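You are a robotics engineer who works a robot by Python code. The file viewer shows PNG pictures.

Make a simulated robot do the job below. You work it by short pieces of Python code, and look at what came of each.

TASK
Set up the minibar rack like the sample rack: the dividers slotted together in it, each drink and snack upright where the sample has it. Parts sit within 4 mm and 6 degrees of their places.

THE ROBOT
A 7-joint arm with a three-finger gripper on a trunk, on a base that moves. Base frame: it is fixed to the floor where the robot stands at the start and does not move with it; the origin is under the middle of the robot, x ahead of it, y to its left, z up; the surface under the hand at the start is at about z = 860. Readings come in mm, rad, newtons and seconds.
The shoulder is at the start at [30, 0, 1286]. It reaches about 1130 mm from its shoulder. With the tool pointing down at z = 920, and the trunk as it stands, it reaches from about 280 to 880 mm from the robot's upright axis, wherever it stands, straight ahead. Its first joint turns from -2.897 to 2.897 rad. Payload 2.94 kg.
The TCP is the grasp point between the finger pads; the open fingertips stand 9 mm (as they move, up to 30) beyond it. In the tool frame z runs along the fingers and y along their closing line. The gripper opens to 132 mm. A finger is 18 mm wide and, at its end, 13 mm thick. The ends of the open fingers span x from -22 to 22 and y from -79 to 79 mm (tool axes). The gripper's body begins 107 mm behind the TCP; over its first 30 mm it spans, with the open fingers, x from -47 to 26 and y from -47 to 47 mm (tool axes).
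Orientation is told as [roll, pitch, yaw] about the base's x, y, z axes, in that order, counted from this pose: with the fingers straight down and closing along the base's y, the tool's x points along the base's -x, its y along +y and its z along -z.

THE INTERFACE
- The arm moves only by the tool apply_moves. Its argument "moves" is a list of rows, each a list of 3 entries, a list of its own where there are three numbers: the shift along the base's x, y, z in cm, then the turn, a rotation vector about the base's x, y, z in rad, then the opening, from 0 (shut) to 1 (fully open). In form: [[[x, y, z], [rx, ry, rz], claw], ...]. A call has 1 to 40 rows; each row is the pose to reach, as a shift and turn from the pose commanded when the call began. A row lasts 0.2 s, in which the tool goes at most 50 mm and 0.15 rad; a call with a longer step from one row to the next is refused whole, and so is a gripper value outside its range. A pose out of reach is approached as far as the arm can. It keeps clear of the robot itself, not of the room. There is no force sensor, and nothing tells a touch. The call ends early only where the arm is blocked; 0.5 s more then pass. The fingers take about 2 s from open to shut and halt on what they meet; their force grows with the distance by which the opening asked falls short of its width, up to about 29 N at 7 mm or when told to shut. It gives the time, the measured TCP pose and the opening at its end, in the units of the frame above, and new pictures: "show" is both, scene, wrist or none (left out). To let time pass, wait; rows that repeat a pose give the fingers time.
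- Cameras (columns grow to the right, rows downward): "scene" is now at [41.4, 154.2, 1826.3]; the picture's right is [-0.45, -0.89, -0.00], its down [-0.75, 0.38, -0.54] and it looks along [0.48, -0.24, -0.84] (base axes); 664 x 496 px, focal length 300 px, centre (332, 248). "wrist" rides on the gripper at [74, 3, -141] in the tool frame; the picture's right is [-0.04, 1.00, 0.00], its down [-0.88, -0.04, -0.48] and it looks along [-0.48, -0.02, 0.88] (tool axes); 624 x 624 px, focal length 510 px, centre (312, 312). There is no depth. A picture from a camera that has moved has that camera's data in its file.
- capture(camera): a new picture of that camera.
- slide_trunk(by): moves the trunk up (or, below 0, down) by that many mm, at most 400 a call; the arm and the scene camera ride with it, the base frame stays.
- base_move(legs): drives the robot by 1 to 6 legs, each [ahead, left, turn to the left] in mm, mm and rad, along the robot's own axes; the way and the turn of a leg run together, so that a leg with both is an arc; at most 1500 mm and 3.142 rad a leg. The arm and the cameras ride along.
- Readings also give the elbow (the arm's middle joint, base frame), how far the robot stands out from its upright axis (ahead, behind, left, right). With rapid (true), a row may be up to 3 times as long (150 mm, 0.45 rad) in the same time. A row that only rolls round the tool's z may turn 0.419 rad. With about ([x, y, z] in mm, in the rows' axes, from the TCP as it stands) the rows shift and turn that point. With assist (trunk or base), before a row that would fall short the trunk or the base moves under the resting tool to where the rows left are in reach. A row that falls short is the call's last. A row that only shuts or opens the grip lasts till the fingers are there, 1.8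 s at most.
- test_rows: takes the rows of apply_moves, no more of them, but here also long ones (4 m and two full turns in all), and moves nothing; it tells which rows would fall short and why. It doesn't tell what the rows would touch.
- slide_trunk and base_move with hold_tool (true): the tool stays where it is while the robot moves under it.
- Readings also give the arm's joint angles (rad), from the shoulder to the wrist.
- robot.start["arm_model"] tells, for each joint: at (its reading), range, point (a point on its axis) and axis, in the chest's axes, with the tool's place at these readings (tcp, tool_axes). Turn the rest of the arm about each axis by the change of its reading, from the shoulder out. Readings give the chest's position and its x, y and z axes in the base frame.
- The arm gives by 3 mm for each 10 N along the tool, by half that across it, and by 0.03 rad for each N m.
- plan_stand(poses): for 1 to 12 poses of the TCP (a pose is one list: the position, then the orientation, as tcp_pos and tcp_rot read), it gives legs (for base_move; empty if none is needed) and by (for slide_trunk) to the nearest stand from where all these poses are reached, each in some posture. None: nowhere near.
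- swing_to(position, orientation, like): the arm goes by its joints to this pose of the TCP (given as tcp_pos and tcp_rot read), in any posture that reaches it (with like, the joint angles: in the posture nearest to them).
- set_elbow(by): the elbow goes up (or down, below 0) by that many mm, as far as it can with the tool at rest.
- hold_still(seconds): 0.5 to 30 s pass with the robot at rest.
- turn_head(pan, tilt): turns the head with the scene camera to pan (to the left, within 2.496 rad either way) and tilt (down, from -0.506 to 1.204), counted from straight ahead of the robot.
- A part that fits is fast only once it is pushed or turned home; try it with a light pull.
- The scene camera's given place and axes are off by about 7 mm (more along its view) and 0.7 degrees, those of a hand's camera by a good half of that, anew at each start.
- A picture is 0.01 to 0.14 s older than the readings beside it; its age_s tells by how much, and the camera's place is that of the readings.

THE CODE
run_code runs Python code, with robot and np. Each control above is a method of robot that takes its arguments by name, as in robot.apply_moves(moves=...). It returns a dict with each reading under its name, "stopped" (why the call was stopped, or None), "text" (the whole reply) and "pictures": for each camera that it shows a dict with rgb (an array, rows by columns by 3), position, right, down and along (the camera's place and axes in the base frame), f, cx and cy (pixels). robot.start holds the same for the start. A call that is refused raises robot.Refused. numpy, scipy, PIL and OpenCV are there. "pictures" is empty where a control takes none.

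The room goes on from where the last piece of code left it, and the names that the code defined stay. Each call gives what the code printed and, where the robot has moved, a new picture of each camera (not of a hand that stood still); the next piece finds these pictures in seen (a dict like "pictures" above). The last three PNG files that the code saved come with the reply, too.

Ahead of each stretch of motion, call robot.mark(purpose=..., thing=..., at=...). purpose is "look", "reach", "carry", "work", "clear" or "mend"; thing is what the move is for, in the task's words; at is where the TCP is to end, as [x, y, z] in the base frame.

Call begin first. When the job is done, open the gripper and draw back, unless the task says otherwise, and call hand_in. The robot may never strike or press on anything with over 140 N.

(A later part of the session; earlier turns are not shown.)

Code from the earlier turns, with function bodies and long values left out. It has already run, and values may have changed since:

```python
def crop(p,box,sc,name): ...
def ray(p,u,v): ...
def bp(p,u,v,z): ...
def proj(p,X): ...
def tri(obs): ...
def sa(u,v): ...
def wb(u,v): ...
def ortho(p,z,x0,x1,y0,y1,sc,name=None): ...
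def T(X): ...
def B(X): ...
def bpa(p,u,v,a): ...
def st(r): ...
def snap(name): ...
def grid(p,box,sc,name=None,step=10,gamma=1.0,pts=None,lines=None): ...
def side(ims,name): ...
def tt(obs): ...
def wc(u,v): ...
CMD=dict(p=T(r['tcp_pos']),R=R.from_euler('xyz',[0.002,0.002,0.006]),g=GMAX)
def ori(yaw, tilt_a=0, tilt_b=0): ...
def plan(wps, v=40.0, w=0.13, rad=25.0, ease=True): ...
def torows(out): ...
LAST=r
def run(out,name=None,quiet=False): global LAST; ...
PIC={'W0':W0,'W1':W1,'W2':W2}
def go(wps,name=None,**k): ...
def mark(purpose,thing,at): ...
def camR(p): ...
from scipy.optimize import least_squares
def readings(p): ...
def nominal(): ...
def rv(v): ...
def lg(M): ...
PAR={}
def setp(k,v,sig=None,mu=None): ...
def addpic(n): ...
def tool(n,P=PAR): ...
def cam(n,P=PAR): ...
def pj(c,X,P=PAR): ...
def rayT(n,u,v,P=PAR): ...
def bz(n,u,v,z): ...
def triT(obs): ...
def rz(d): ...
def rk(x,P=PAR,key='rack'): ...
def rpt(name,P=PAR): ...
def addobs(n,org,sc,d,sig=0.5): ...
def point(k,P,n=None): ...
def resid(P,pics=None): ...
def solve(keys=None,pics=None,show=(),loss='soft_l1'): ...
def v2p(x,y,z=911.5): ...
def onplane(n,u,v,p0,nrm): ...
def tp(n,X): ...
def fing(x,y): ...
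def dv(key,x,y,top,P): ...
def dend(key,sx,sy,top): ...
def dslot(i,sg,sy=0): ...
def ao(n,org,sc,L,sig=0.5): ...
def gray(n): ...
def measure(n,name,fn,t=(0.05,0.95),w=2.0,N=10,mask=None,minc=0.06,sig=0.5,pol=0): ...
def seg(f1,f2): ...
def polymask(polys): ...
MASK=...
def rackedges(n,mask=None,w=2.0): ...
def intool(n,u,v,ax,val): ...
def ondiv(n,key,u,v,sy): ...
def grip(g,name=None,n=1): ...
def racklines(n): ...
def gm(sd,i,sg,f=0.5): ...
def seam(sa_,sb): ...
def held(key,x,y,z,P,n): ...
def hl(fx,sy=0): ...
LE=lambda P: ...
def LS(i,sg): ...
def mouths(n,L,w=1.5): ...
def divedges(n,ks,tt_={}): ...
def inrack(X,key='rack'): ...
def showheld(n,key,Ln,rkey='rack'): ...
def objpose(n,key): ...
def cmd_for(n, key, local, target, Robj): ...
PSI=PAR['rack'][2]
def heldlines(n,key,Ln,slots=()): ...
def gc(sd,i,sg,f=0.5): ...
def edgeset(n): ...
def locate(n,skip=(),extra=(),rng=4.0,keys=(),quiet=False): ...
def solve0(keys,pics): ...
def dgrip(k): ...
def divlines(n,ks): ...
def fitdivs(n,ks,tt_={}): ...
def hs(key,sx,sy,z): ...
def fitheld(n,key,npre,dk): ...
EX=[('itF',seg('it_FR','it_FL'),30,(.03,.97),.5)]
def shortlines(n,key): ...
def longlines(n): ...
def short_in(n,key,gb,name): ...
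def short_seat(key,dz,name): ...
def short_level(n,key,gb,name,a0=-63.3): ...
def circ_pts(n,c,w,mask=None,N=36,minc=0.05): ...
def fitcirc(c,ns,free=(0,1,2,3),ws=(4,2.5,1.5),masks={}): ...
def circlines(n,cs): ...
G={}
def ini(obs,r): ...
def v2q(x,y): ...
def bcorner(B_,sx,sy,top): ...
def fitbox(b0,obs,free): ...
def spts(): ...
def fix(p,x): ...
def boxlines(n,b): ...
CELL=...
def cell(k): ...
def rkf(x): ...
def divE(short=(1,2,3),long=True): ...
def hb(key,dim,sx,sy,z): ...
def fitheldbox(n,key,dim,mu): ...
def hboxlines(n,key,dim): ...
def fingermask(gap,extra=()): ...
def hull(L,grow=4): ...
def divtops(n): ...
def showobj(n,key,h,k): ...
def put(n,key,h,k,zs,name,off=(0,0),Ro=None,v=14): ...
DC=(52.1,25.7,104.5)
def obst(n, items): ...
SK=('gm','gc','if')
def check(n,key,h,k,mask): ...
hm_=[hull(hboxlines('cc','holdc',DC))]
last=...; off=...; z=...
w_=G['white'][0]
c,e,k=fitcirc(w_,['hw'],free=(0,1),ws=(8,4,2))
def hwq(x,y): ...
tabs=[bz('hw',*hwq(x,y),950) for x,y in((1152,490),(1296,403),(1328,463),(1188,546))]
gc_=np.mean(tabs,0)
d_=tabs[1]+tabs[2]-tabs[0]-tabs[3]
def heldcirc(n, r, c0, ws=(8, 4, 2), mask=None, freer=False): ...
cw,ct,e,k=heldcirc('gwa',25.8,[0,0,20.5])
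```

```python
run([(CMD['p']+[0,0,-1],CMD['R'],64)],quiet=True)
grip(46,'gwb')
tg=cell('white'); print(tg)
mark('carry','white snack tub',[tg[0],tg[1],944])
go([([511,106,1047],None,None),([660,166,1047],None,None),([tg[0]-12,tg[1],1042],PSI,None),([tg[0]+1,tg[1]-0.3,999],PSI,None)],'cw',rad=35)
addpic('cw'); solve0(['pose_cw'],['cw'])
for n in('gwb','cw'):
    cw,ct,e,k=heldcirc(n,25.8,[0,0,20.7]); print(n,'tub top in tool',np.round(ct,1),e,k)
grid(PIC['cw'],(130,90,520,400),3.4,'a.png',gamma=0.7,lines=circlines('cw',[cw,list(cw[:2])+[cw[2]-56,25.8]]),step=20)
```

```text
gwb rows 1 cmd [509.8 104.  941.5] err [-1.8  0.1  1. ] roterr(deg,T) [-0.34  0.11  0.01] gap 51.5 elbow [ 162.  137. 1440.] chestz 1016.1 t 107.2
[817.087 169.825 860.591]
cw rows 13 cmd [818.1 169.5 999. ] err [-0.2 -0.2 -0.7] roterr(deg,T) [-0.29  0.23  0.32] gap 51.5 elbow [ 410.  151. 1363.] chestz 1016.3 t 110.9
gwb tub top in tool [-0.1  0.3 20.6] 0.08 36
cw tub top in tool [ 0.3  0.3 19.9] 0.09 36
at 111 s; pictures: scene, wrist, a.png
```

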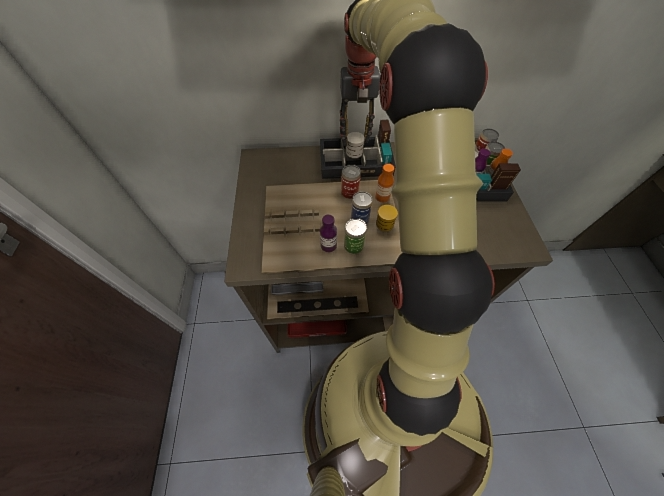

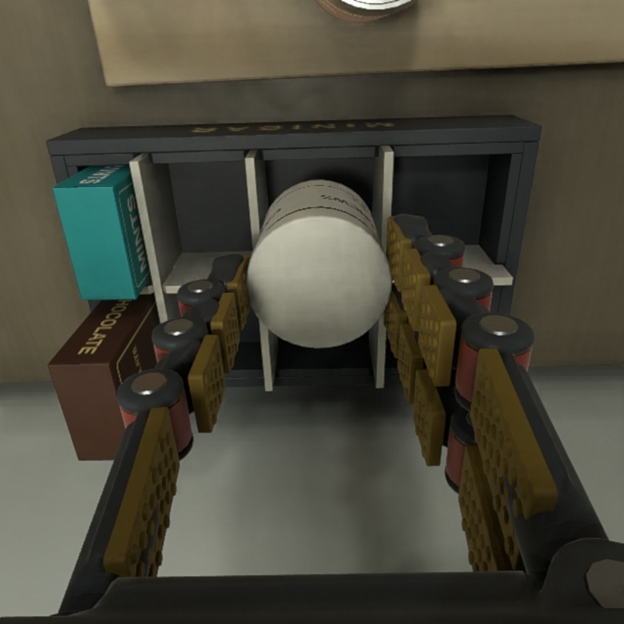

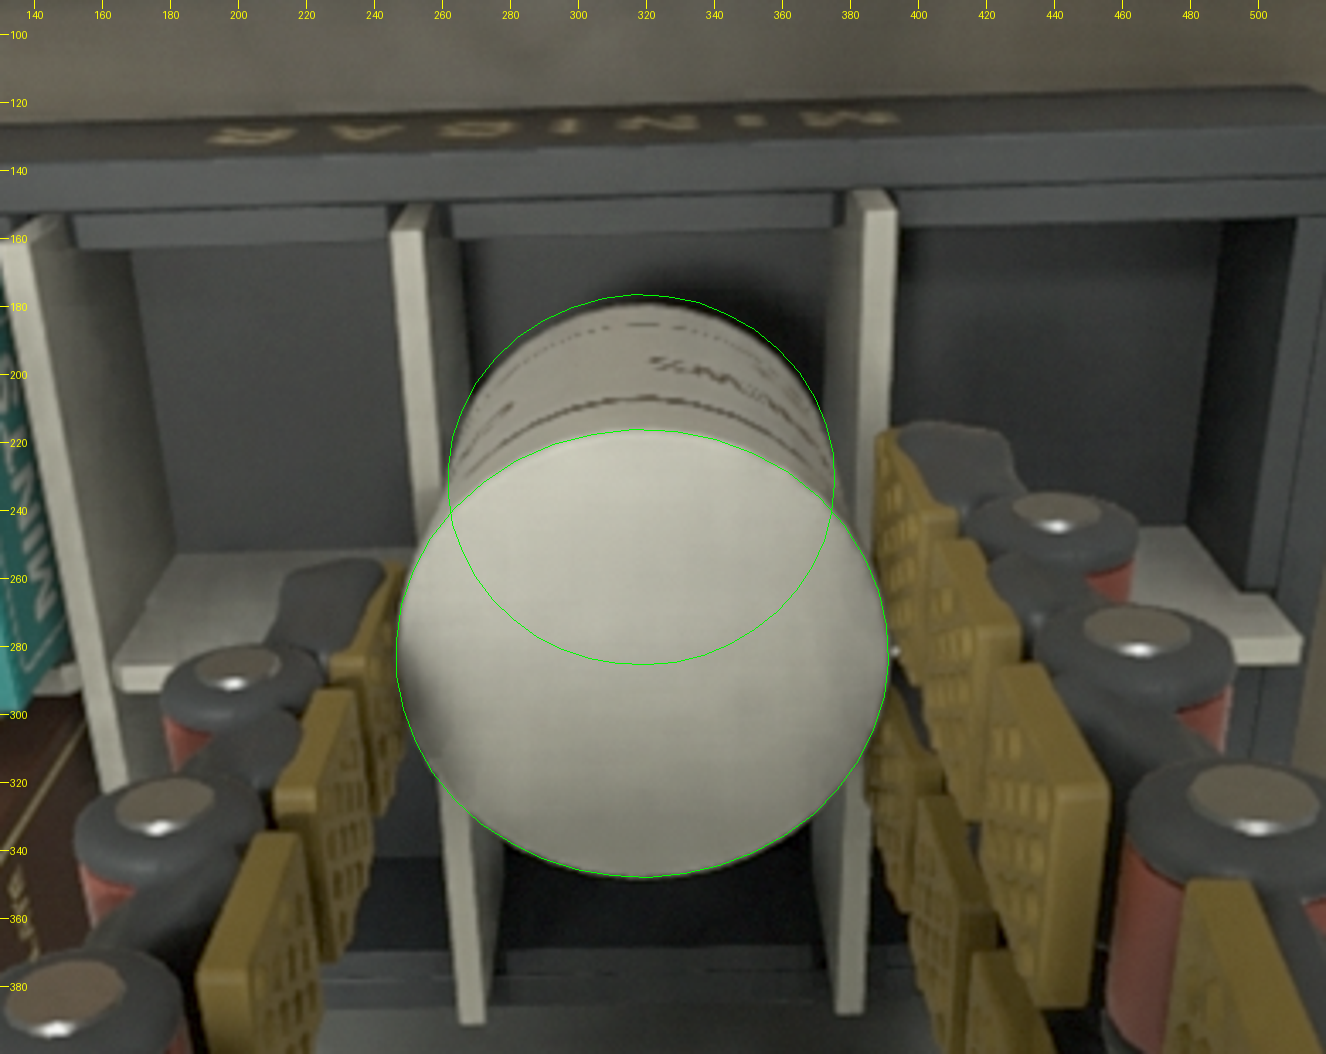

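```python
def roundmask(n,key,r,h):
    th=np.linspace(0,2*np.pi,24)
    return hull([pj(cam(n),np.array([held(key,r*np.cos(a),r*np.sin(a),z,PAR,n) for a in th for z in(0,-h)]))])
def rlines(n,key,r,zs):
    th=np.linspace(0,2*np.pi,41)
    return [pj(cam(n),np.array([held(key,r*np.cos(a),r*np.sin(a),z,PAR,n) for a in th])) for z in zs]
def upright(n,key):
    _,Ro=objpose(n,key); return rz(np.degrees(np.arctan2(Ro[1,0],Ro[0,0])))
setp('holdw',[-0.1,0.3,20.4,0,0,0]); HT=55.9; placed=['mints','choc']
off,z=check('cw','holdw',HT,'white',fingermask(51.5,[roundmask('cw','holdw',26.5,HT)]+obst('cw',placed)))
put('cw','holdw',HT,'white',[57,41],'pw1',off=(0,-0.2))
off,z=check('pw1','holdw',HT,'white',fingermask(51.5,[roundmask('pw1','holdw',26.5,HT)]+obst('pw1',placed)))
cw,ct,e,k=heldcirc('pw1',25.8,[0,0,20.4]); print('in tool',np.round(ct,1)); last='pw1'
if z<44 and np.abs(off).max()<2.5 and ct[2]>18.5:
    put('pw1','holdw',HT,'white',[36,7.2],'pw2'); last='pw2'
    off,z=check('pw2','holdw',HT,'white',fingermask(51.5,[roundmask('pw2','holdw',26.5,HT)]+obst('pw2',placed)))
    cw,ct,e,k=heldcirc('pw2',25.8,[0,0,20.4]); print('in tool',np.round(ct,1))
grid(PIC[last],(0,120,624,520),2.3,'a.png',gamma=0.55,lines=racklines(last)[:2]+rlines(last,'holdw',25.8,[0])+divtops(last),step=20)
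```

```text
cw coarse [ 0.35 -0.4  -0.7   0.  ] rms rms 0.63 n 146 pose-read [-0.24 -0.57 -0.19  0.1  -0.04  0.01] pose-cmd [-0.41 -0.77 -0.89] [-0.19  0.19  0.32]
white bottom off [ 0.45 -1.02] z 61.2 top off [ 0.63 -0.83] rot [-0.19  0.19  0.32]
pw1 rows 3 cmd [817.4 170.1 978.8] err [-0.2 -1.4 -0.4] roterr(deg,T) [ 0.15 -0.1   0.24] gap 51.5 elbow [ 408.  152. 1360.] chestz 1016.3 t 112.0
pw1 coarse [ 0.35 -1.3  -0.1   0.75] rms rms 0.68 n 148 pose-read [-0.88  1.36  0.47  0.03  0.03 -0.07] pose-cmd [-1.07 -0.02  0.08] [ 0.18 -0.07  0.17]
white bottom off [-0.32  1.04] z 42.0 top off [-0.58  0.68] rot [ 0.38 -0.26 -0.15]
in tool [ 0.4  0.3 19.6]
pw2 rows 4 cmd [818.1 169.5 944. ] err [-0.6  1.   0.8] roterr(deg,T) [ 0.13 -0.3  -0.03] gap 51.5 elbow [ 420.  155. 1352.] chestz 1016.4 t 113.2
pw2 coarse [ 0.34 -0.1  -0.7  -0.75] rms rms 0.68 n 149 pose-read [-0.75 -0.26  0.18 -0.17 -0.03  0.09] pose-cmd [-1.38  0.72  0.97] [-0.04 -0.33  0.06]
white bottom off [0.03 0.44] z 8.1 top off [-0.22  0.66] rot [-0.22 -0.26 -0.11]
in tool [ 0.5  0.3 19.5]
at 113 s; pictures: scene, wrist, a.png
```

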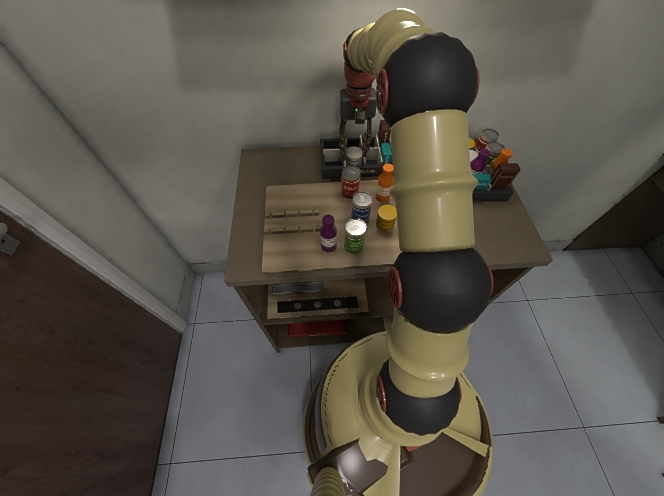

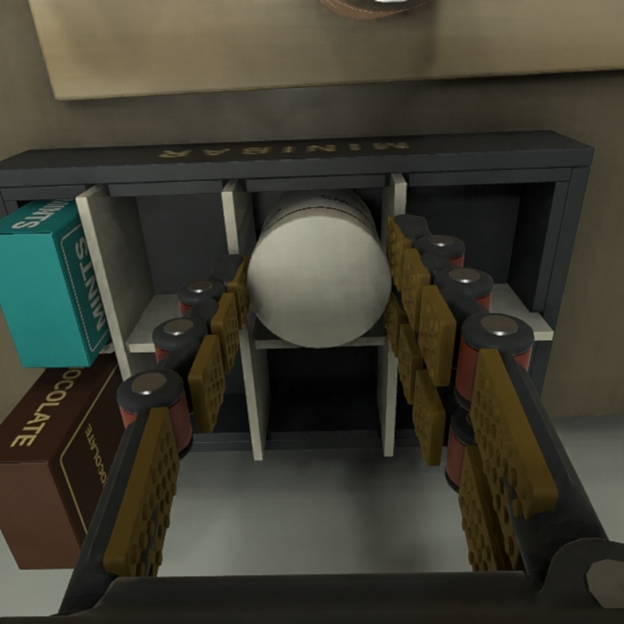

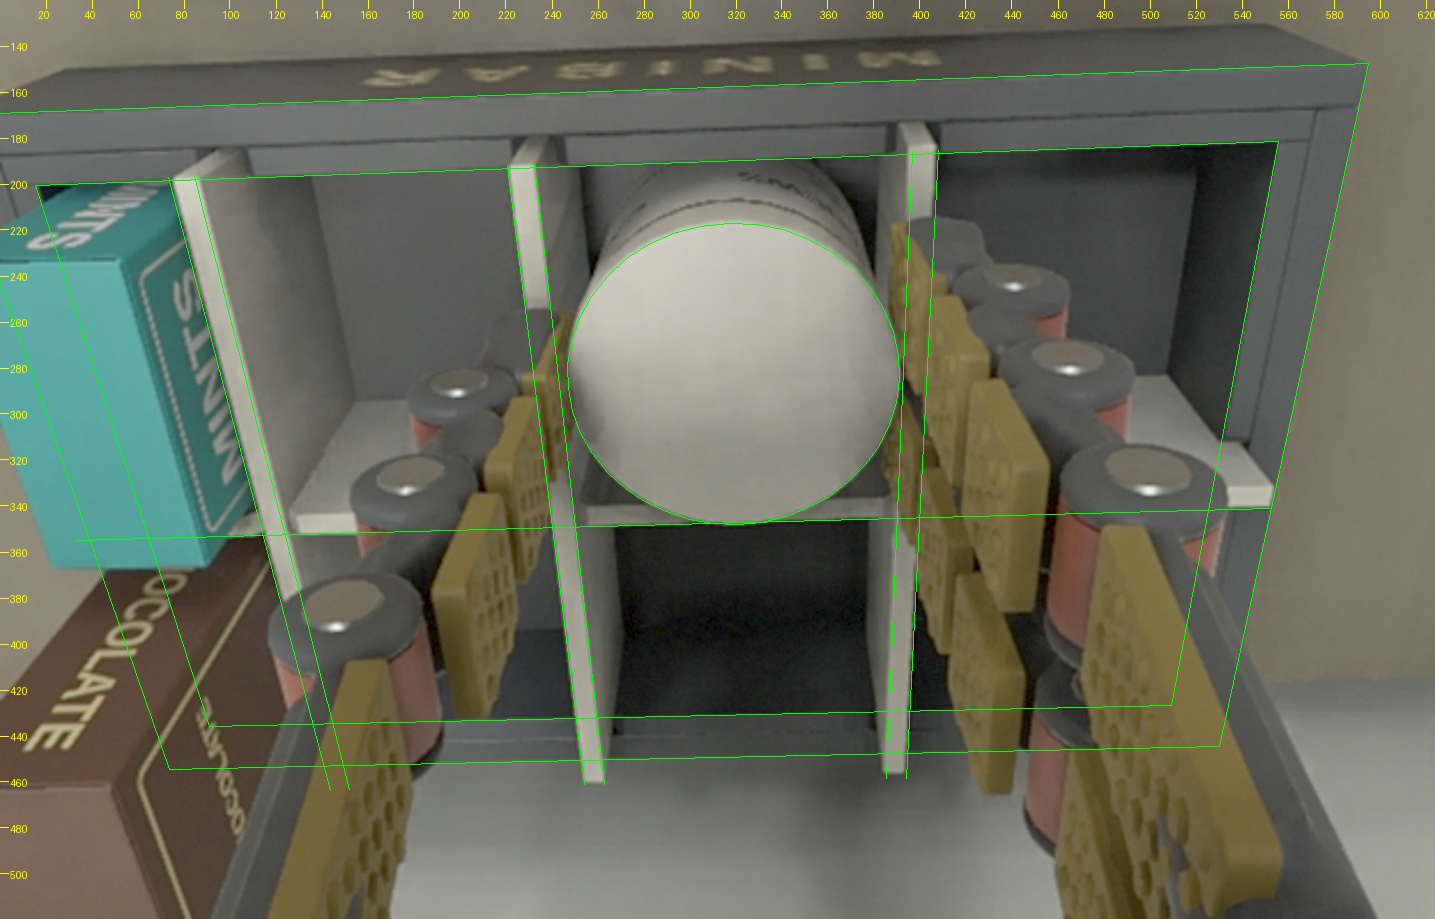

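```python
mark('clear','white snack tub',[818,170,1020])
grip(62)
y_=G['yellow'][0]
mark('reach','yellow snack tub',[y_[0],y_[1],942])
go([([818,169.5,1035],5,None),([690,160,1050],32,68),([y_[0]+8,y_[1]+3,1042],56,68),([y_[0]+1,y_[1]-1,983],60,68)],'hy',rad=40)
addpic('hy'); solve0(['pose_hy'],['hy'])
c,e,k=fitcirc(y_,['hy'],free=(0,1),ws=(8,4,2)); print('yellow',np.round(c,1),e,k,'tool',np.round(tool('hy')[0],1))
grid(PIC['hy'],(130,130,520,480),2.5,'a.png',gamma=0.8,lines=circlines('hy',[c]),step=20)
```

```text
rows 1 cmd [818.1 169.5 944. ] err [-0.  -0.5 -0.1] roterr(deg,T) [ 0.18 -0.13  0.08] gap 61.3 elbow [ 418.  152. 1355.] chestz 1016.3 t 114.0
hy rows 12 cmd [585.3 103.8 983. ] err [ 0.3  2.5 -1.3] roterr(deg,T) [ 0.03  0.05 -0.17] gap 67.7 elbow [ 213.  134. 1436.] chestz 1017.1 t 117.1
yellow [583.2 105.4 921.9  25.7] 0.15 35 tool [585.9 107.  982. ]
at 117 s; pictures: scene, wrist, a.png
```

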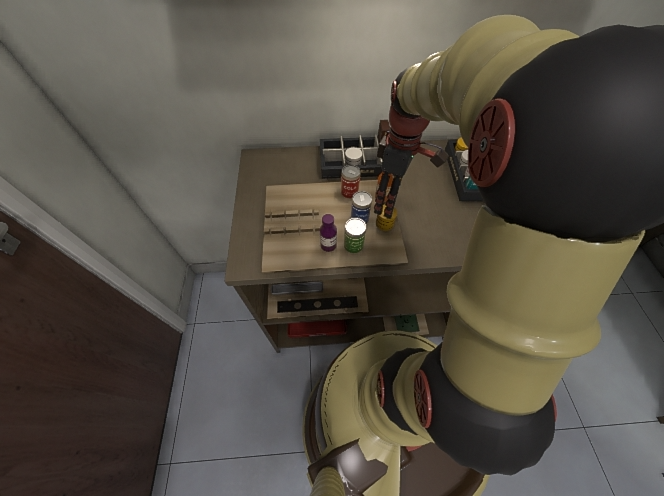

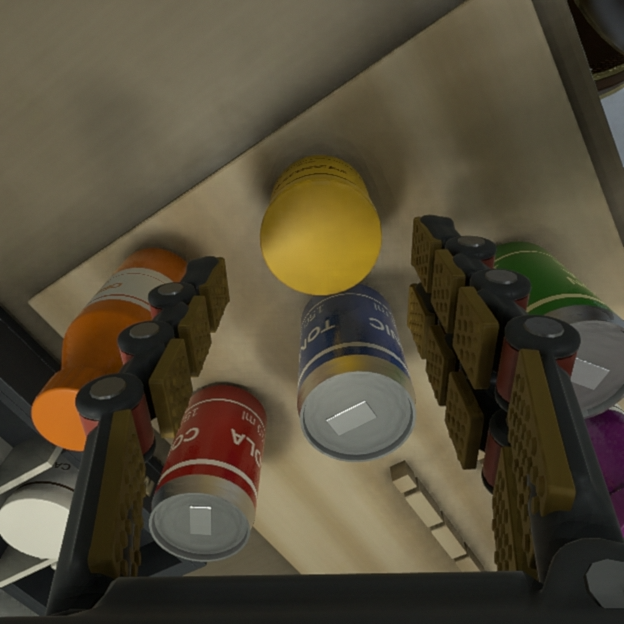

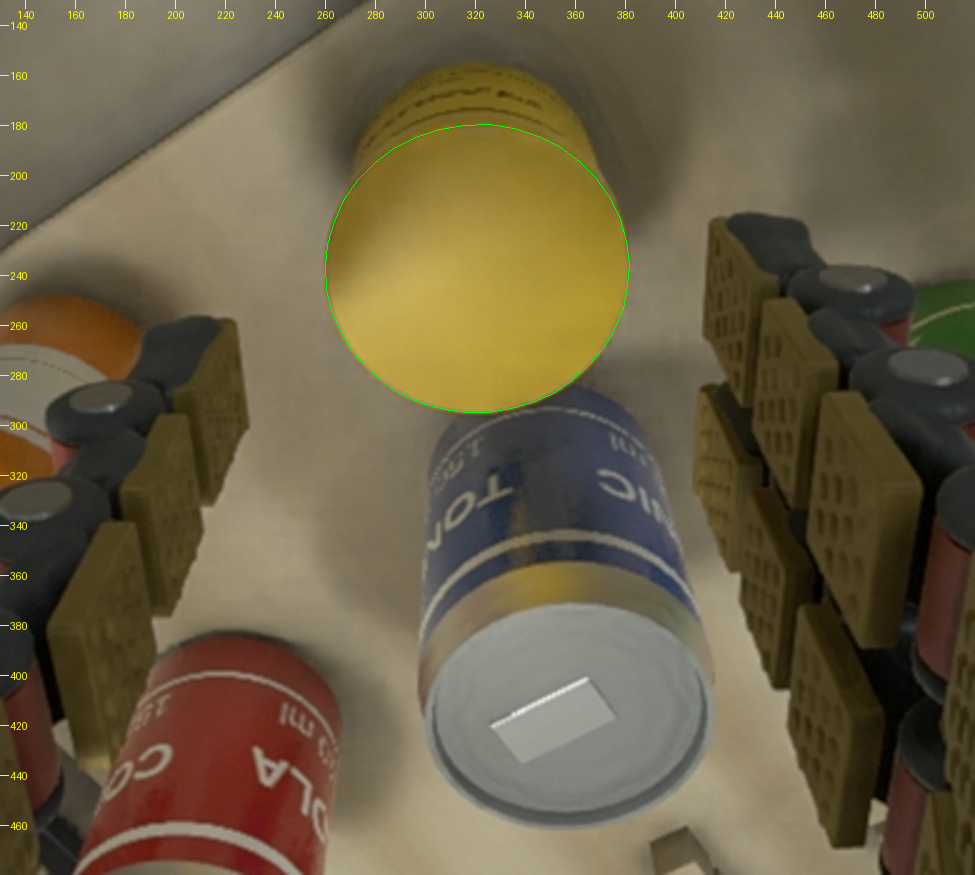

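```python
go([([583.6,103.9,942],60,64)],'gya',v=25)
cw,ct,e,k=heldcirc('gya',25.8,[0,0,20.5]); print('tub top in tool',np.round(ct,1),e,k)
assert abs(ct[0])<3.5 and abs(ct[1])<4 and 18<ct[2]<24
dz=-(ct[2]-20.6) if abs(ct[2]-20.6)>0.9 else 0
run([(CMD['p']+[0,0,dz],CMD['R'],46)],'gyb',quiet=False)
if LAST['finger_gap']>53.5: grip(46,'gyb')
tg=cell('yellow'); print(tg)
mark('carry','yellow snack tub',[tg[0],tg[1],944])
go([([585,106,1047],None,None),([650,168,1047],None,None),([tg[0]-14,tg[1]-4,1042],None,None),([tg[0]+1,tg[1]-0.3,999],None,None)],'cy',rad=35)
addpic('cy'); solve0(['pose_cy'],['cy'])
for n in('gyb','cy'):
    cw,ct,e,k=heldcirc(n,25.8,[0,0,20.7]); print(n,'tub top in tool',np.round(ct,1),e,k)
setp('holdy',list(ct)+[0,0,0]); placed=['mints','choc','white']
off,z=check('cy','holdy',HT,'yellow',fingermask(51.5,[roundmask('cy','holdy',26.5,HT)]+obst('cy',placed)))
grid(PIC['cy'],(0,40,624,560),2.2,'a.png',gamma=0.55,lines=racklines('cy')[:2]+rlines('cy','holdy',25.8,[0,-HT])+divtops('cy'),step=20)
```

```text
gya rows 3 cmd [583.6 103.9 942. ] err [-1.9  0.8  1. ] roterr(deg,T) [ 0.06 -0.23  0.  ] gap 67.7 elbow [ 227.  133. 1433.] chestz 1017.1 t 118.7
tub top in tool [-0.2 -0.2 19.9] 0.14 36
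gyb rows 1 cmd [583.6 103.9 942. ] err [ 0.4  0.9 -0.1] roterr(deg,T) [-0.13  0.01  0.  ] gap 51.1 elbow [ 230.  133. 1430.] chestz 1017.1 t 120.9
[817.41  230.824 860.591]
cy rows 12 cmd [818.4 230.5 999. ] err [-1.1  0.2  1.3] roterr(deg,T) [ 0.04 -0.16  0.12] gap 51.1 elbow [ 412.  176. 1360.] chestz 1015.6 t 123.8
gyb tub top in tool [ 0.6 -0.1 19.5] 0.19 34
cy tub top in tool [ 0.6  0.  19.5] 0.06 34
cy coarse [ 0.4 -0.1 -0.4 -1.5] rms rms 0.64 n 134 pose-read [-0.07 -0.12 -1.32  0.02  0.06 -0.  ] pose-cmd [-1.19  0.03 -0.02] [ 0.07 -0.09  0.11]
yellow bottom off [-0.35 -0.66] z 63.0 top off [-0.44 -0.73] rot [ 0.01 -0.12 60.41]
at 124 s; pictures: scene, wrist, a.png
```

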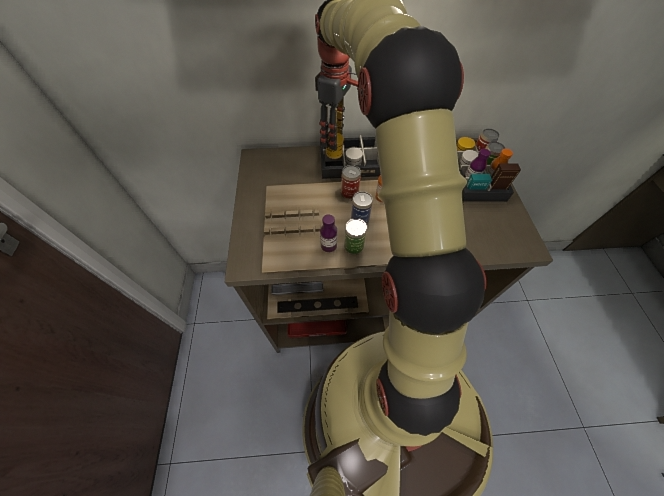

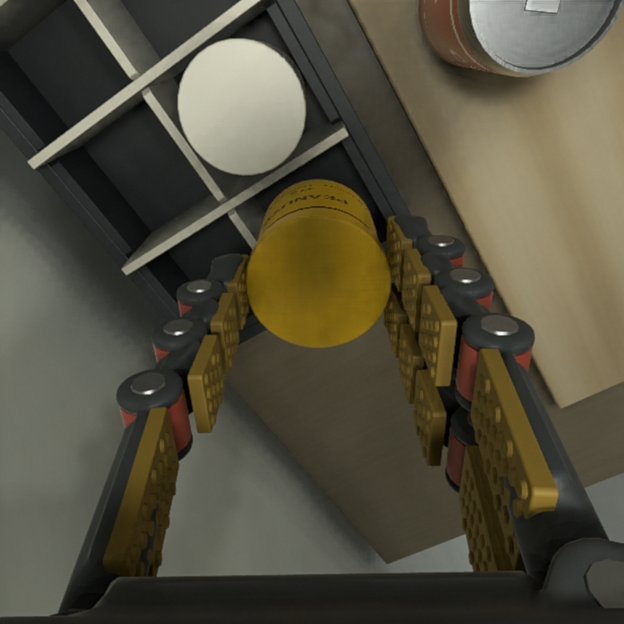

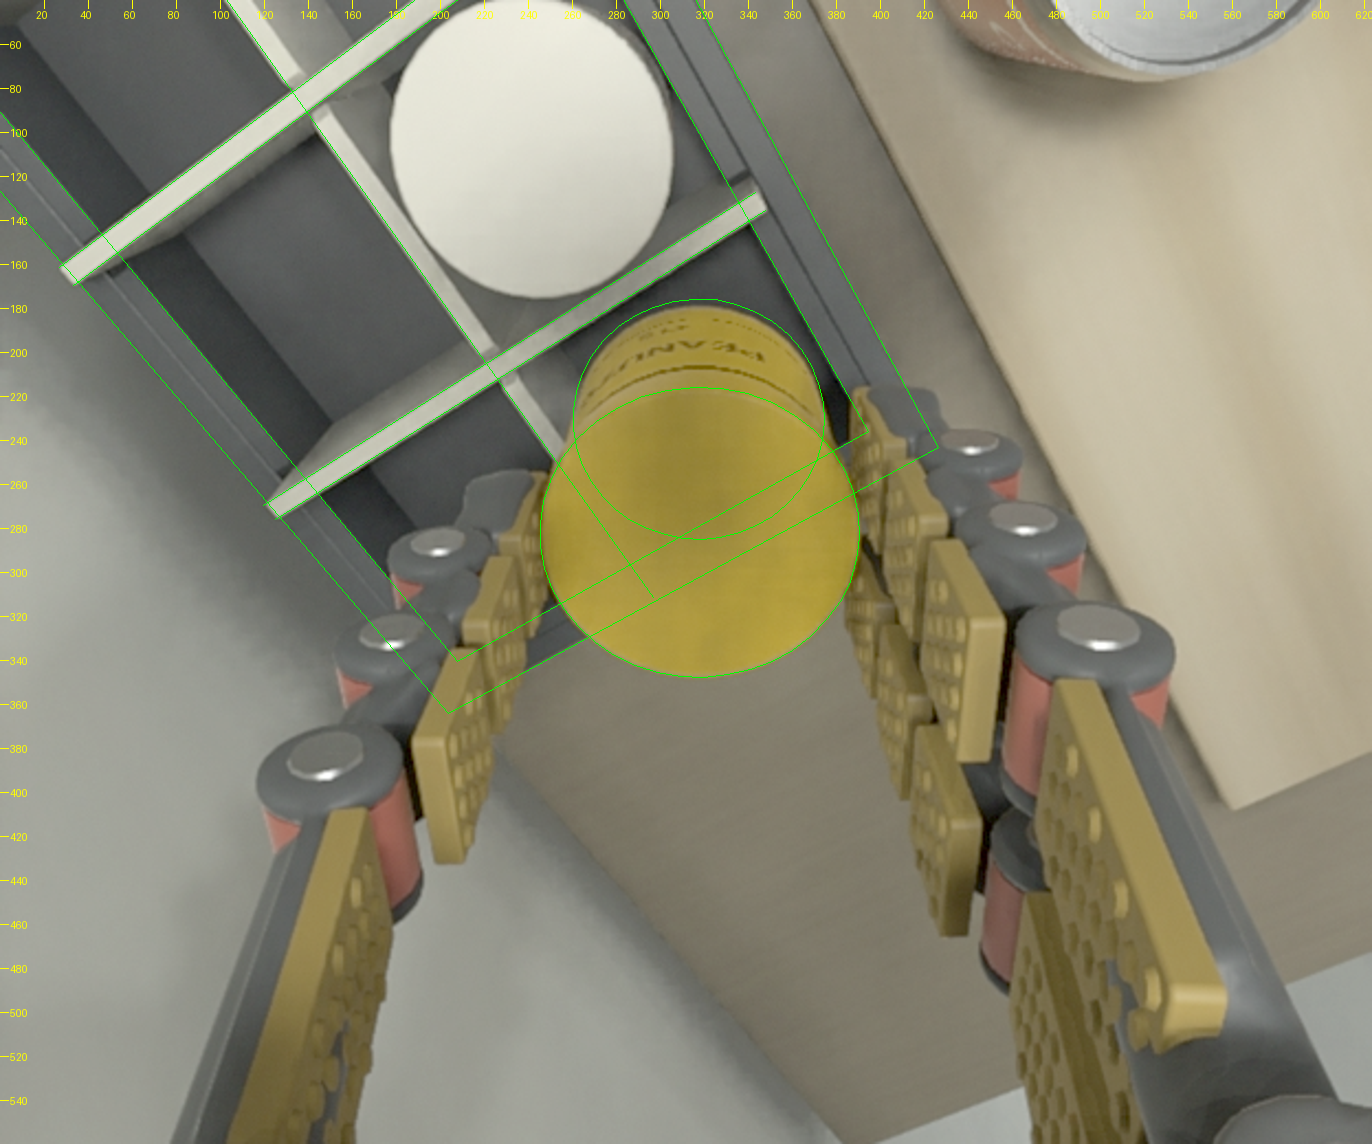

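```python
def setround(n,key,h,r,k,gap,tag,zend=7.2,off0=(0,0),rtop=None,ztop=None):
    Ro=upright(n,key)
    put(n,key,h,k,[57,41],tag+'1',off=off0,Ro=Ro); last=tag+'1'
    off,z=check(last,key,h,k,fingermask(gap,[roundmask(last,key,r,h)]+obst(last,placed)))
    cw,ct,e,_=heldcirc(last,rtop,PAR[key][:3],ws=(4,2)); print('in tool',np.round(ct,1),e)
    if z<44 and np.abs(off).max()<2.5 and np.linalg.norm(ct-PAR[key][:3])<2.5:
        put(last,key,h,k,[36,zend],tag+'2',Ro=Ro); last=tag+'2'
        off,z=check(last,key,h,k,fingermask(gap,[roundmask(last,key,r,h)]+obst(last,placed)))
        cw,ct,e,_=heldcirc(last,rtop,PAR[key][:3],ws=(4,2)); print('in tool',np.round(ct,1),e)
    grid(PIC[last],(0,0,624,560),2.2,'a.png',gamma=0.55,lines=racklines(last)[:2]+rlines(last,key,rtop,[0])+divtops(last),step=20)
PAR['holdy'][:3]=[0.2,0,20.2]
setround('cy','holdy',HT,26.5,'yellow',51.5,'py',rtop=25.8)
```

```text
py1 rows 3 cmd [818.7 231.  977.7] err [-1.8  0.4  1. ] roterr(deg,T) [ 0.07 -0.09  0.06] gap 51.1 elbow [ 413.  178. 1357.] chestz 1015.6 t 125.5
py1 coarse [ 0.41  0.8  -0.4  -0.75] rms rms 0.62 n 134 pose-read [ 0.3   0.11 -0.46  0.04 -0.05  0.04] pose-cmd [-1.51  0.53  0.53] [ 0.1  -0.15  0.1 ]
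yellow bottom off [-0.25  0.55] z 41.5 top off [-0.3   0.51] rot [ 0.01 -0.07 60.4 ]
in tool [ 0.4  0.  19.7] 0.09
py2 rows 4 cmd [819.  230.5 943.4] err [-1.7  0.7  1.4] roterr(deg,T) [ 0.05 -0.25  0.05] gap 51.1 elbow [ 420.  178. 1347.] chestz 1015.6 t 126.6
py2 coarse [ 0.4  0.2 -0.7  0. ] rms rms 0.78 n 124 pose-read [0.53 0.15 0.46 0.06 0.05 0.11] pose-cmd [-1.16  0.8   1.9 ] [ 0.11 -0.2   0.15]
yellow bottom off [0.41 0.28] z 8.6 top off [0.36 0.28] rot [-0.02 -0.05 60.47]
in tool [ 0.4  0.1 19.7] 0.14
at 127 s; pictures: scene, wrist, a.png
```

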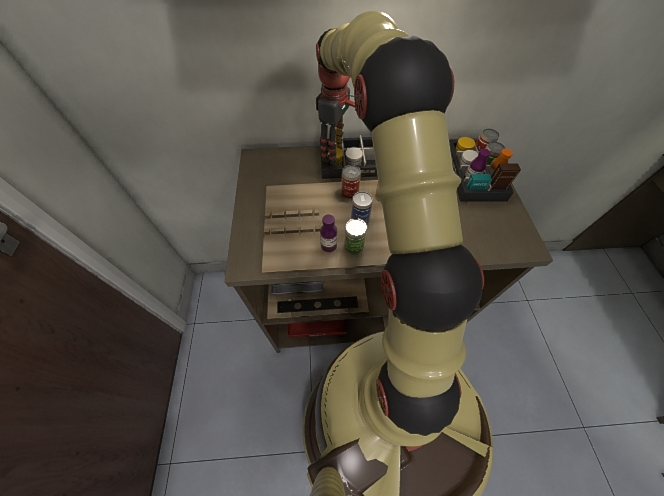

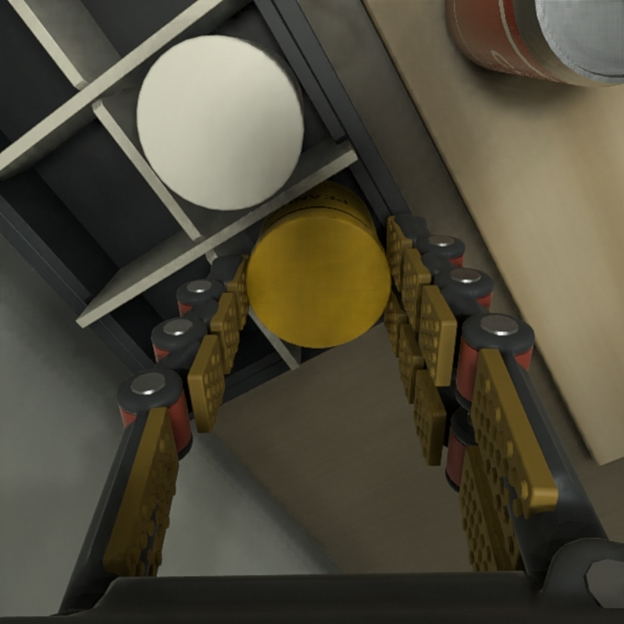

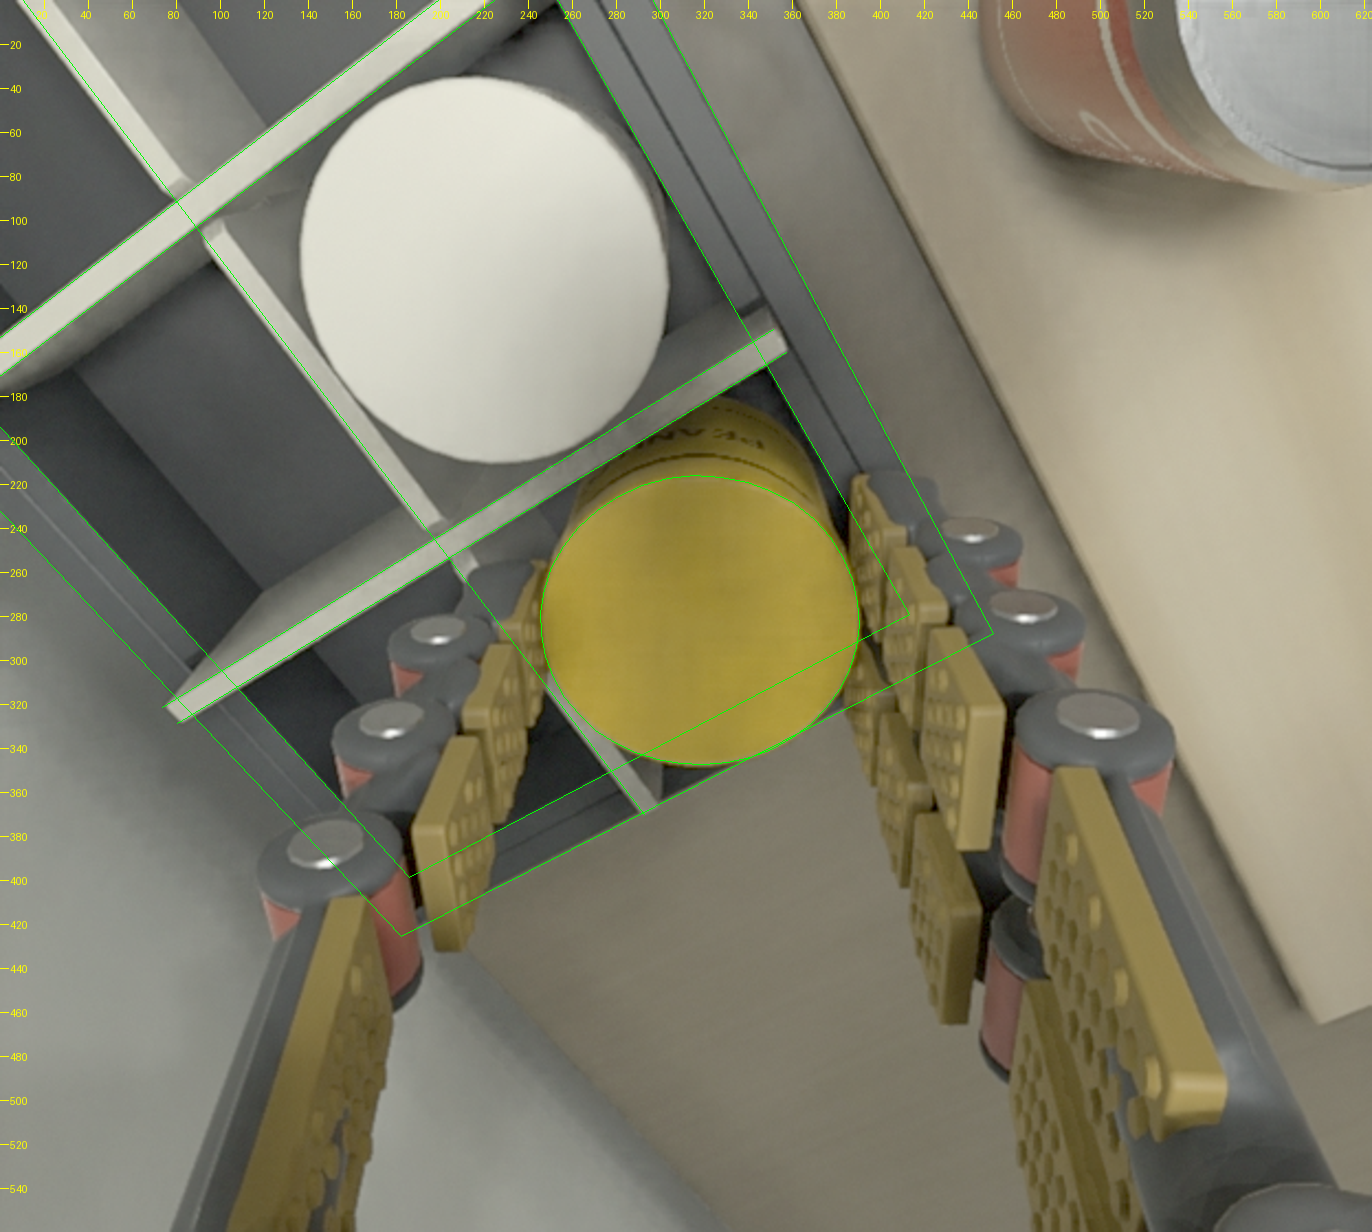

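```python
def hcq(x,y): return (160+x/3.2,100+y/3.2)
tabs=[bz('hc',*hcq(x,y),950) for x,y in((520,851),(575,883),(505,965),(452,936))]
d_=tabs[0]+tabs[1]-tabs[2]-tabs[3]; TABC=np.degrees(np.arctan2(d_[1],d_[0])); print('cola tab',np.round(np.mean(tabs,0),1),TABC)
mark('clear','yellow snack tub',[819,230,1000])
grip(60)
k_=G['cola'][0]
mark('reach','cola can',[k_[0],k_[1],956])
go([([819,230.5,1018],None,None),([k_[0]+8,k_[1]+2,1022],TABC,70),([k_[0]+0.5,k_[1]-1,1000],TABC,70)],'hk',rad=35)
addpic('hk'); solve0(['pose_hk'],['hk'])
c,e,k=fitcirc(k_,['hk'],free=(0,1),ws=(6,3,2)); print('cola',np.round(c,1),e,k,'tool',np.round(tool('hk')[0],1))
grid(PIC['hk'],(180,110,470,400),3.5,'a.png',gamma=0.8,lines=circlines('hk',[c]),step=20)
```

```text
cola tab [705.1 186.6 950. ] 53.511289638436864
 rows 1 cmd [819.  230.5 943.4] err [-0.7  1.6  2. ] roterr(deg,T) [-0.03 -0.27  0.05] gap 59.8 elbow [ 420.  178. 1347.] chestz 1015.6 t 127.6
hk rows 7 cmd [ 709.2  190.  1000. ] err [0.5 1.3 2.9] roterr(deg,T) [0.27 0.08 0.13] gap 69.8 elbow [ 315.  156. 1414.] chestz 1016.0 t 129.6
cola [707.6 190.8 951.3  25.5] 0.26 21 tool [ 710.   192.3 1002.7]
at 130 s; pictures: scene, wrist, a.png
```

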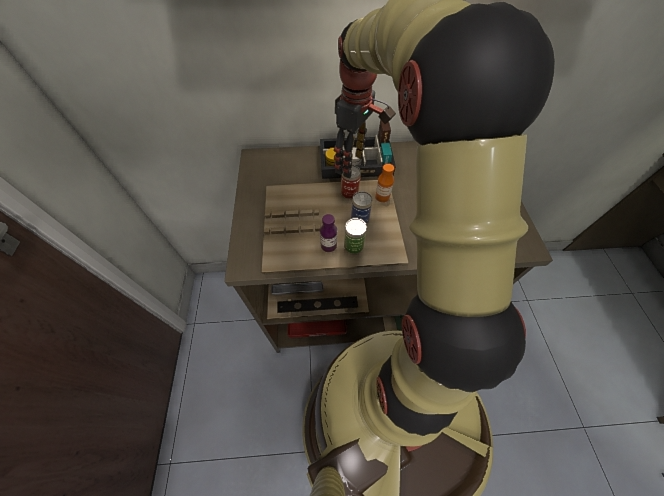

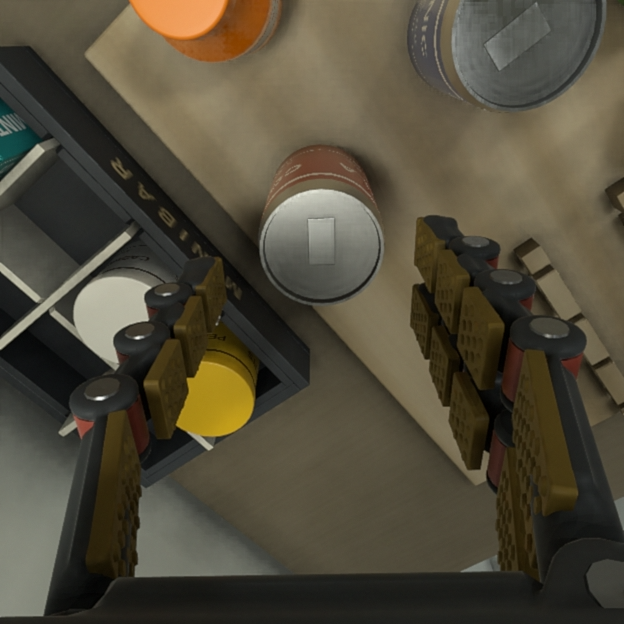

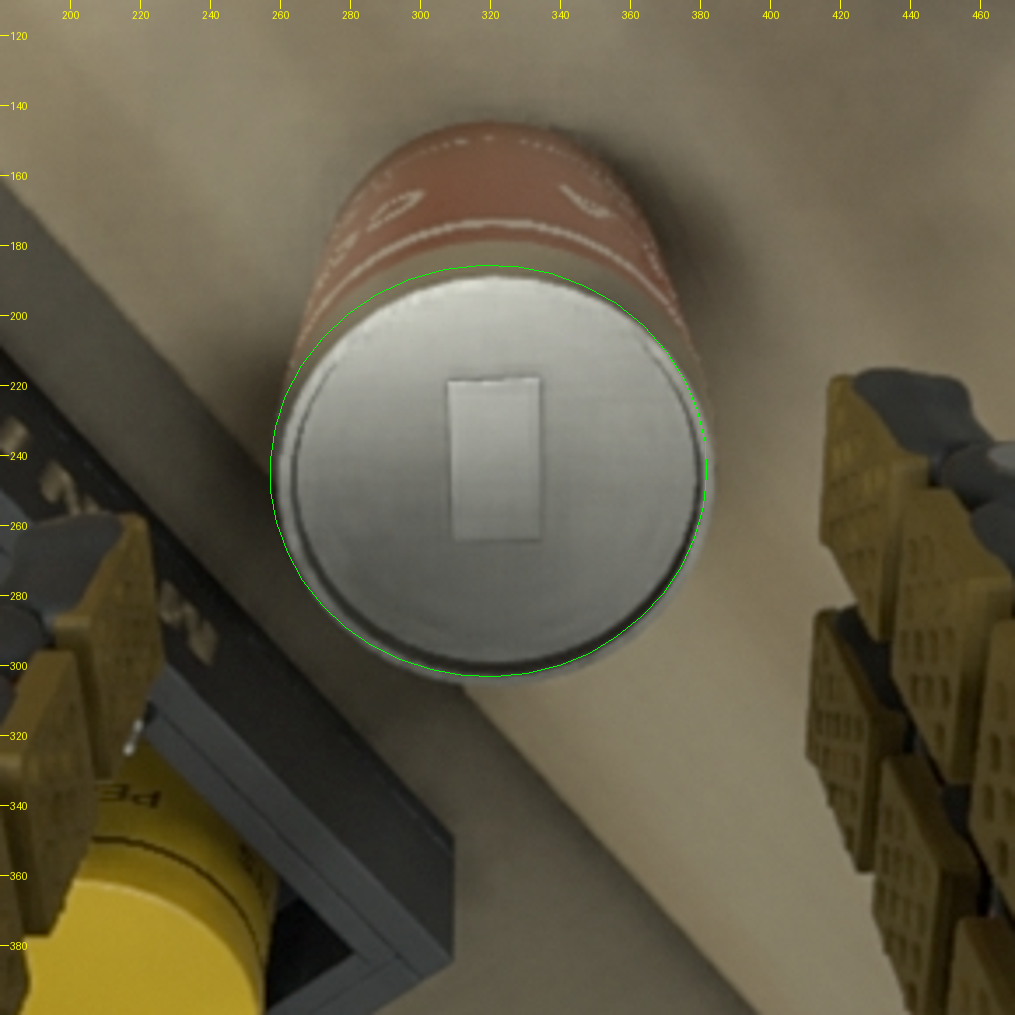

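```python
pts=np.array([bz('hk',u,v,951.3) for u,v in((259.3,246),(384,246),(321.5,188.5),(321.5,305.5))]); print(pts.mean(0),np.linalg.norm(pts[0]-pts[1])/2,np.linalg.norm(pts[2]-pts[3])/2)
kc=pts.mean(0)
go([([kc[0]+0.3,kc[1]-1.2,955.5],TABC,65)],'gka',v=25)
grip(46,'gkb')
tg=cell('cola'); print(tg)
mark('carry','cola can',[tg[0],tg[1],958])
go([([kc[0]+1,kc[1],1030],TABC-6,None),([tg[0]-10,tg[1]-2,1030],PSI+3,None),([tg[0]+1,tg[1]-0.3,1012],PSI,None)],'ck',rad=30)
addpic('ck'); solve0(['pose_ck'],['ck'])
side([grid(PIC[n],(220,130,420,400),3.6,gamma=.7,step=20) for n in('gkb','ck')],'a.png')
```

```text
[707.016 191.39  951.3  ] 25.42220468119373 25.47398679091299
gka rows 3 cmd [707.3 190.2 955.5] err [-0.4  3.2  1.3] roterr(deg,T) [0.26 0.16 0.13] gap 64.9 elbow [ 329.  159. 1401.] chestz 1016.0 t 130.7
gkb rows 1 cmd [707.3 190.2 955.5] err [ 0.1  2.9 -0.1] roterr(deg,T) [ 0.04 -0.24  0.13] gap 52.2 elbow [ 329.  160. 1404.] chestz 1016.0 t 132.1
[878.41  230.501 860.591]
ck rows 10 cmd [ 879.4  230.2 1012. ] err [-1.8  1.1  1.6] roterr(deg,T) [-0.   -0.06 -0.09] gap 52.2 elbow [ 459.  179. 1320.] chestz 1015.6 t 134.7
at 135 s; pictures: scene, wrist, a.png
```

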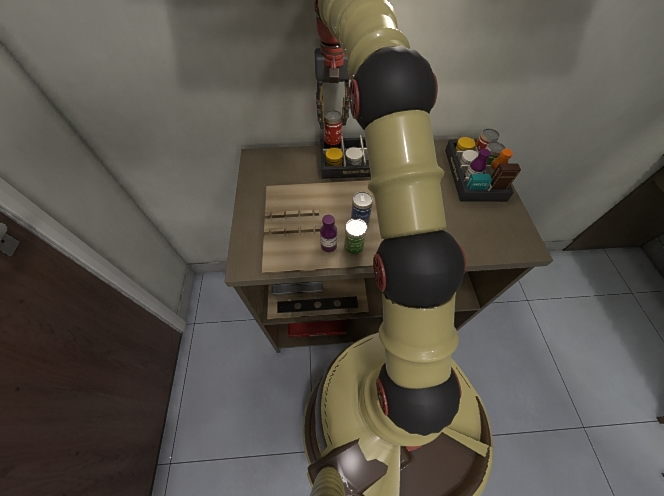

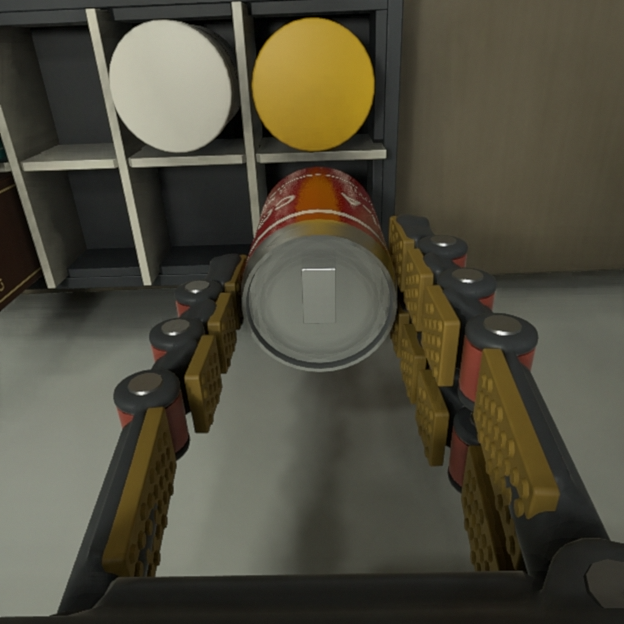

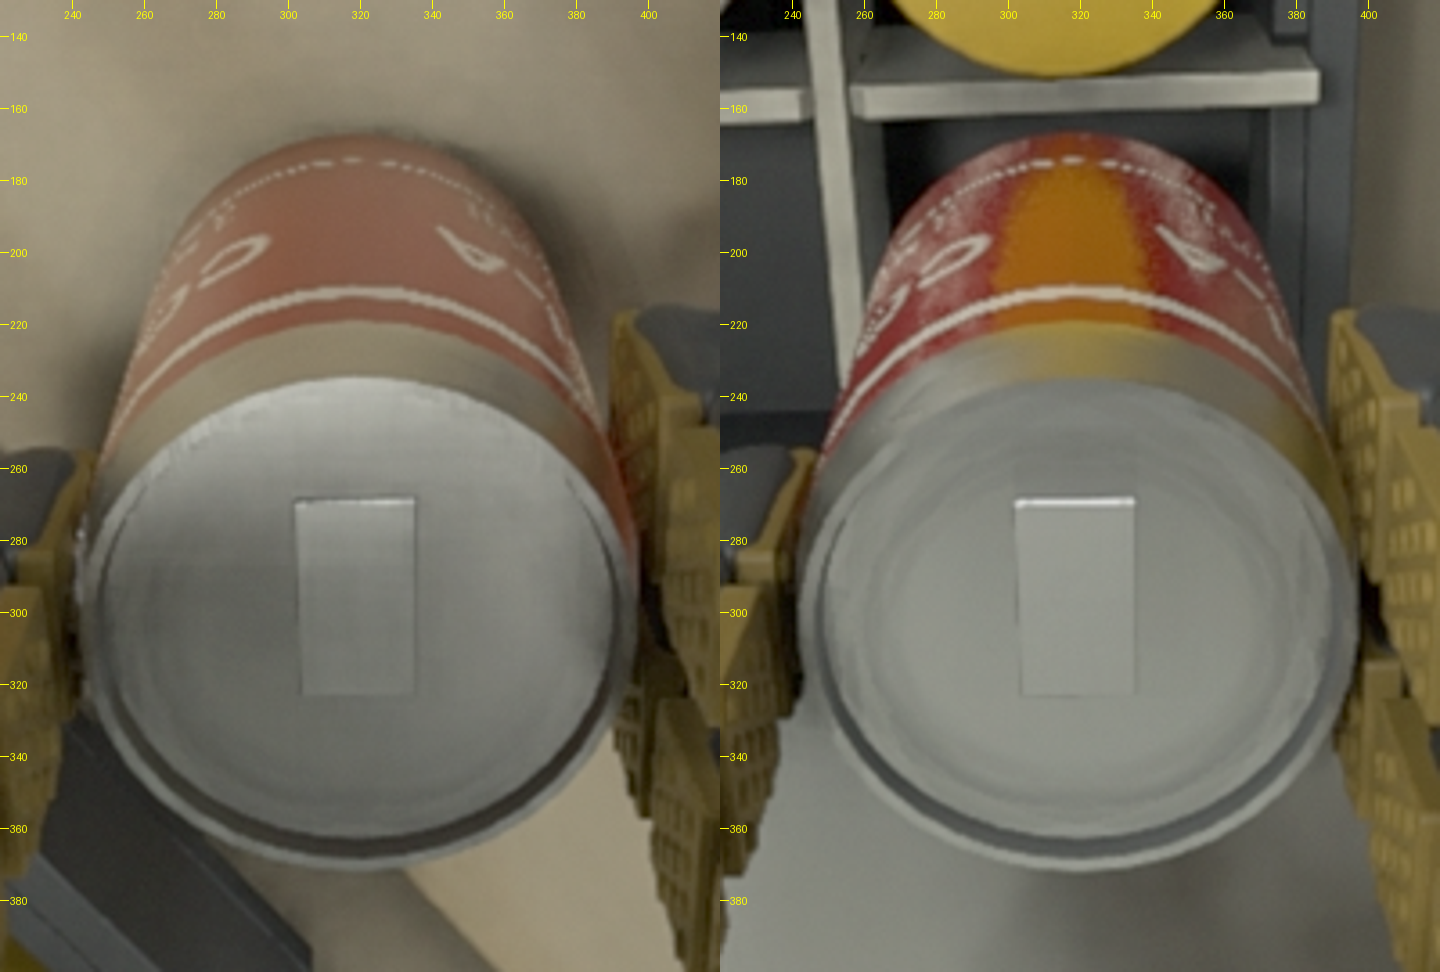

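```python
def fromext(n,ext,r,z0,sz=1.0):
    # centre of a level circle in the tool frame from its picture's left,right,top,bottom
    t,Rt=tool(n); th=np.linspace(0,2*np.pi,360); U=np.stack([np.cos(th),np.sin(th),0*th],1)
    def f(c):
        q=pj(cam(n),t+(c+r*U)@Rt.T); return np.append((np.array([q[:,0].min(),q[:,0].max(),q[:,1].min(),q[:,1].max()])-ext)/.6,(c[2]-z0)/sz)
    o=least_squares(f,[0,0,z0],diff_step=None); return o.x,np.round(o.fun,1)
addpic('gkb'); solve0(['pose_gkb'],['gkb']); z0=tool('gkb')[0][2]-951.3
ct,e=fromext('ck',[243,396,234.5,372],25.45,z0); print(z0,ct,e)
HK=85.3
setp('holdk',list(ct)+[0,0,0]); placed=['mints','choc','white','yellow']
off,z=check('ck','holdk',HK,'cola',fingermask(52,[roundmask('ck','holdk',27,HK)]+obst('ck',placed)))
grid(PIC['ck'],(0,0,460,400),3,'a.png',gamma=0.55,lines=racklines('ck')[:2]+rlines('ck','holdk',25.45,[0])+rlines('ck','holdk',26.2,[-HK+2])+divtops('ck'),step=20)
```

```text
4.407745286565614 [-0.497  0.374  4.84 ] [-0.9  0.9  0.7 -0.7  0.4]
ck coarse [ 0.39 -1.3  -1.    1.5 ] rms rms 0.71 n 127 pose-read [-0.36 -0.4   0.99 -0.08 -0.02  0.02] pose-cmd [-2.2   0.69  2.59] [-0.08 -0.08 -0.06]
cola bottom off [-0.58  0.64] z 63.9 top off [-0.7   0.75] rot [-0.08 -0.08 -0.06]
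at 135 s; pictures: a.png
```

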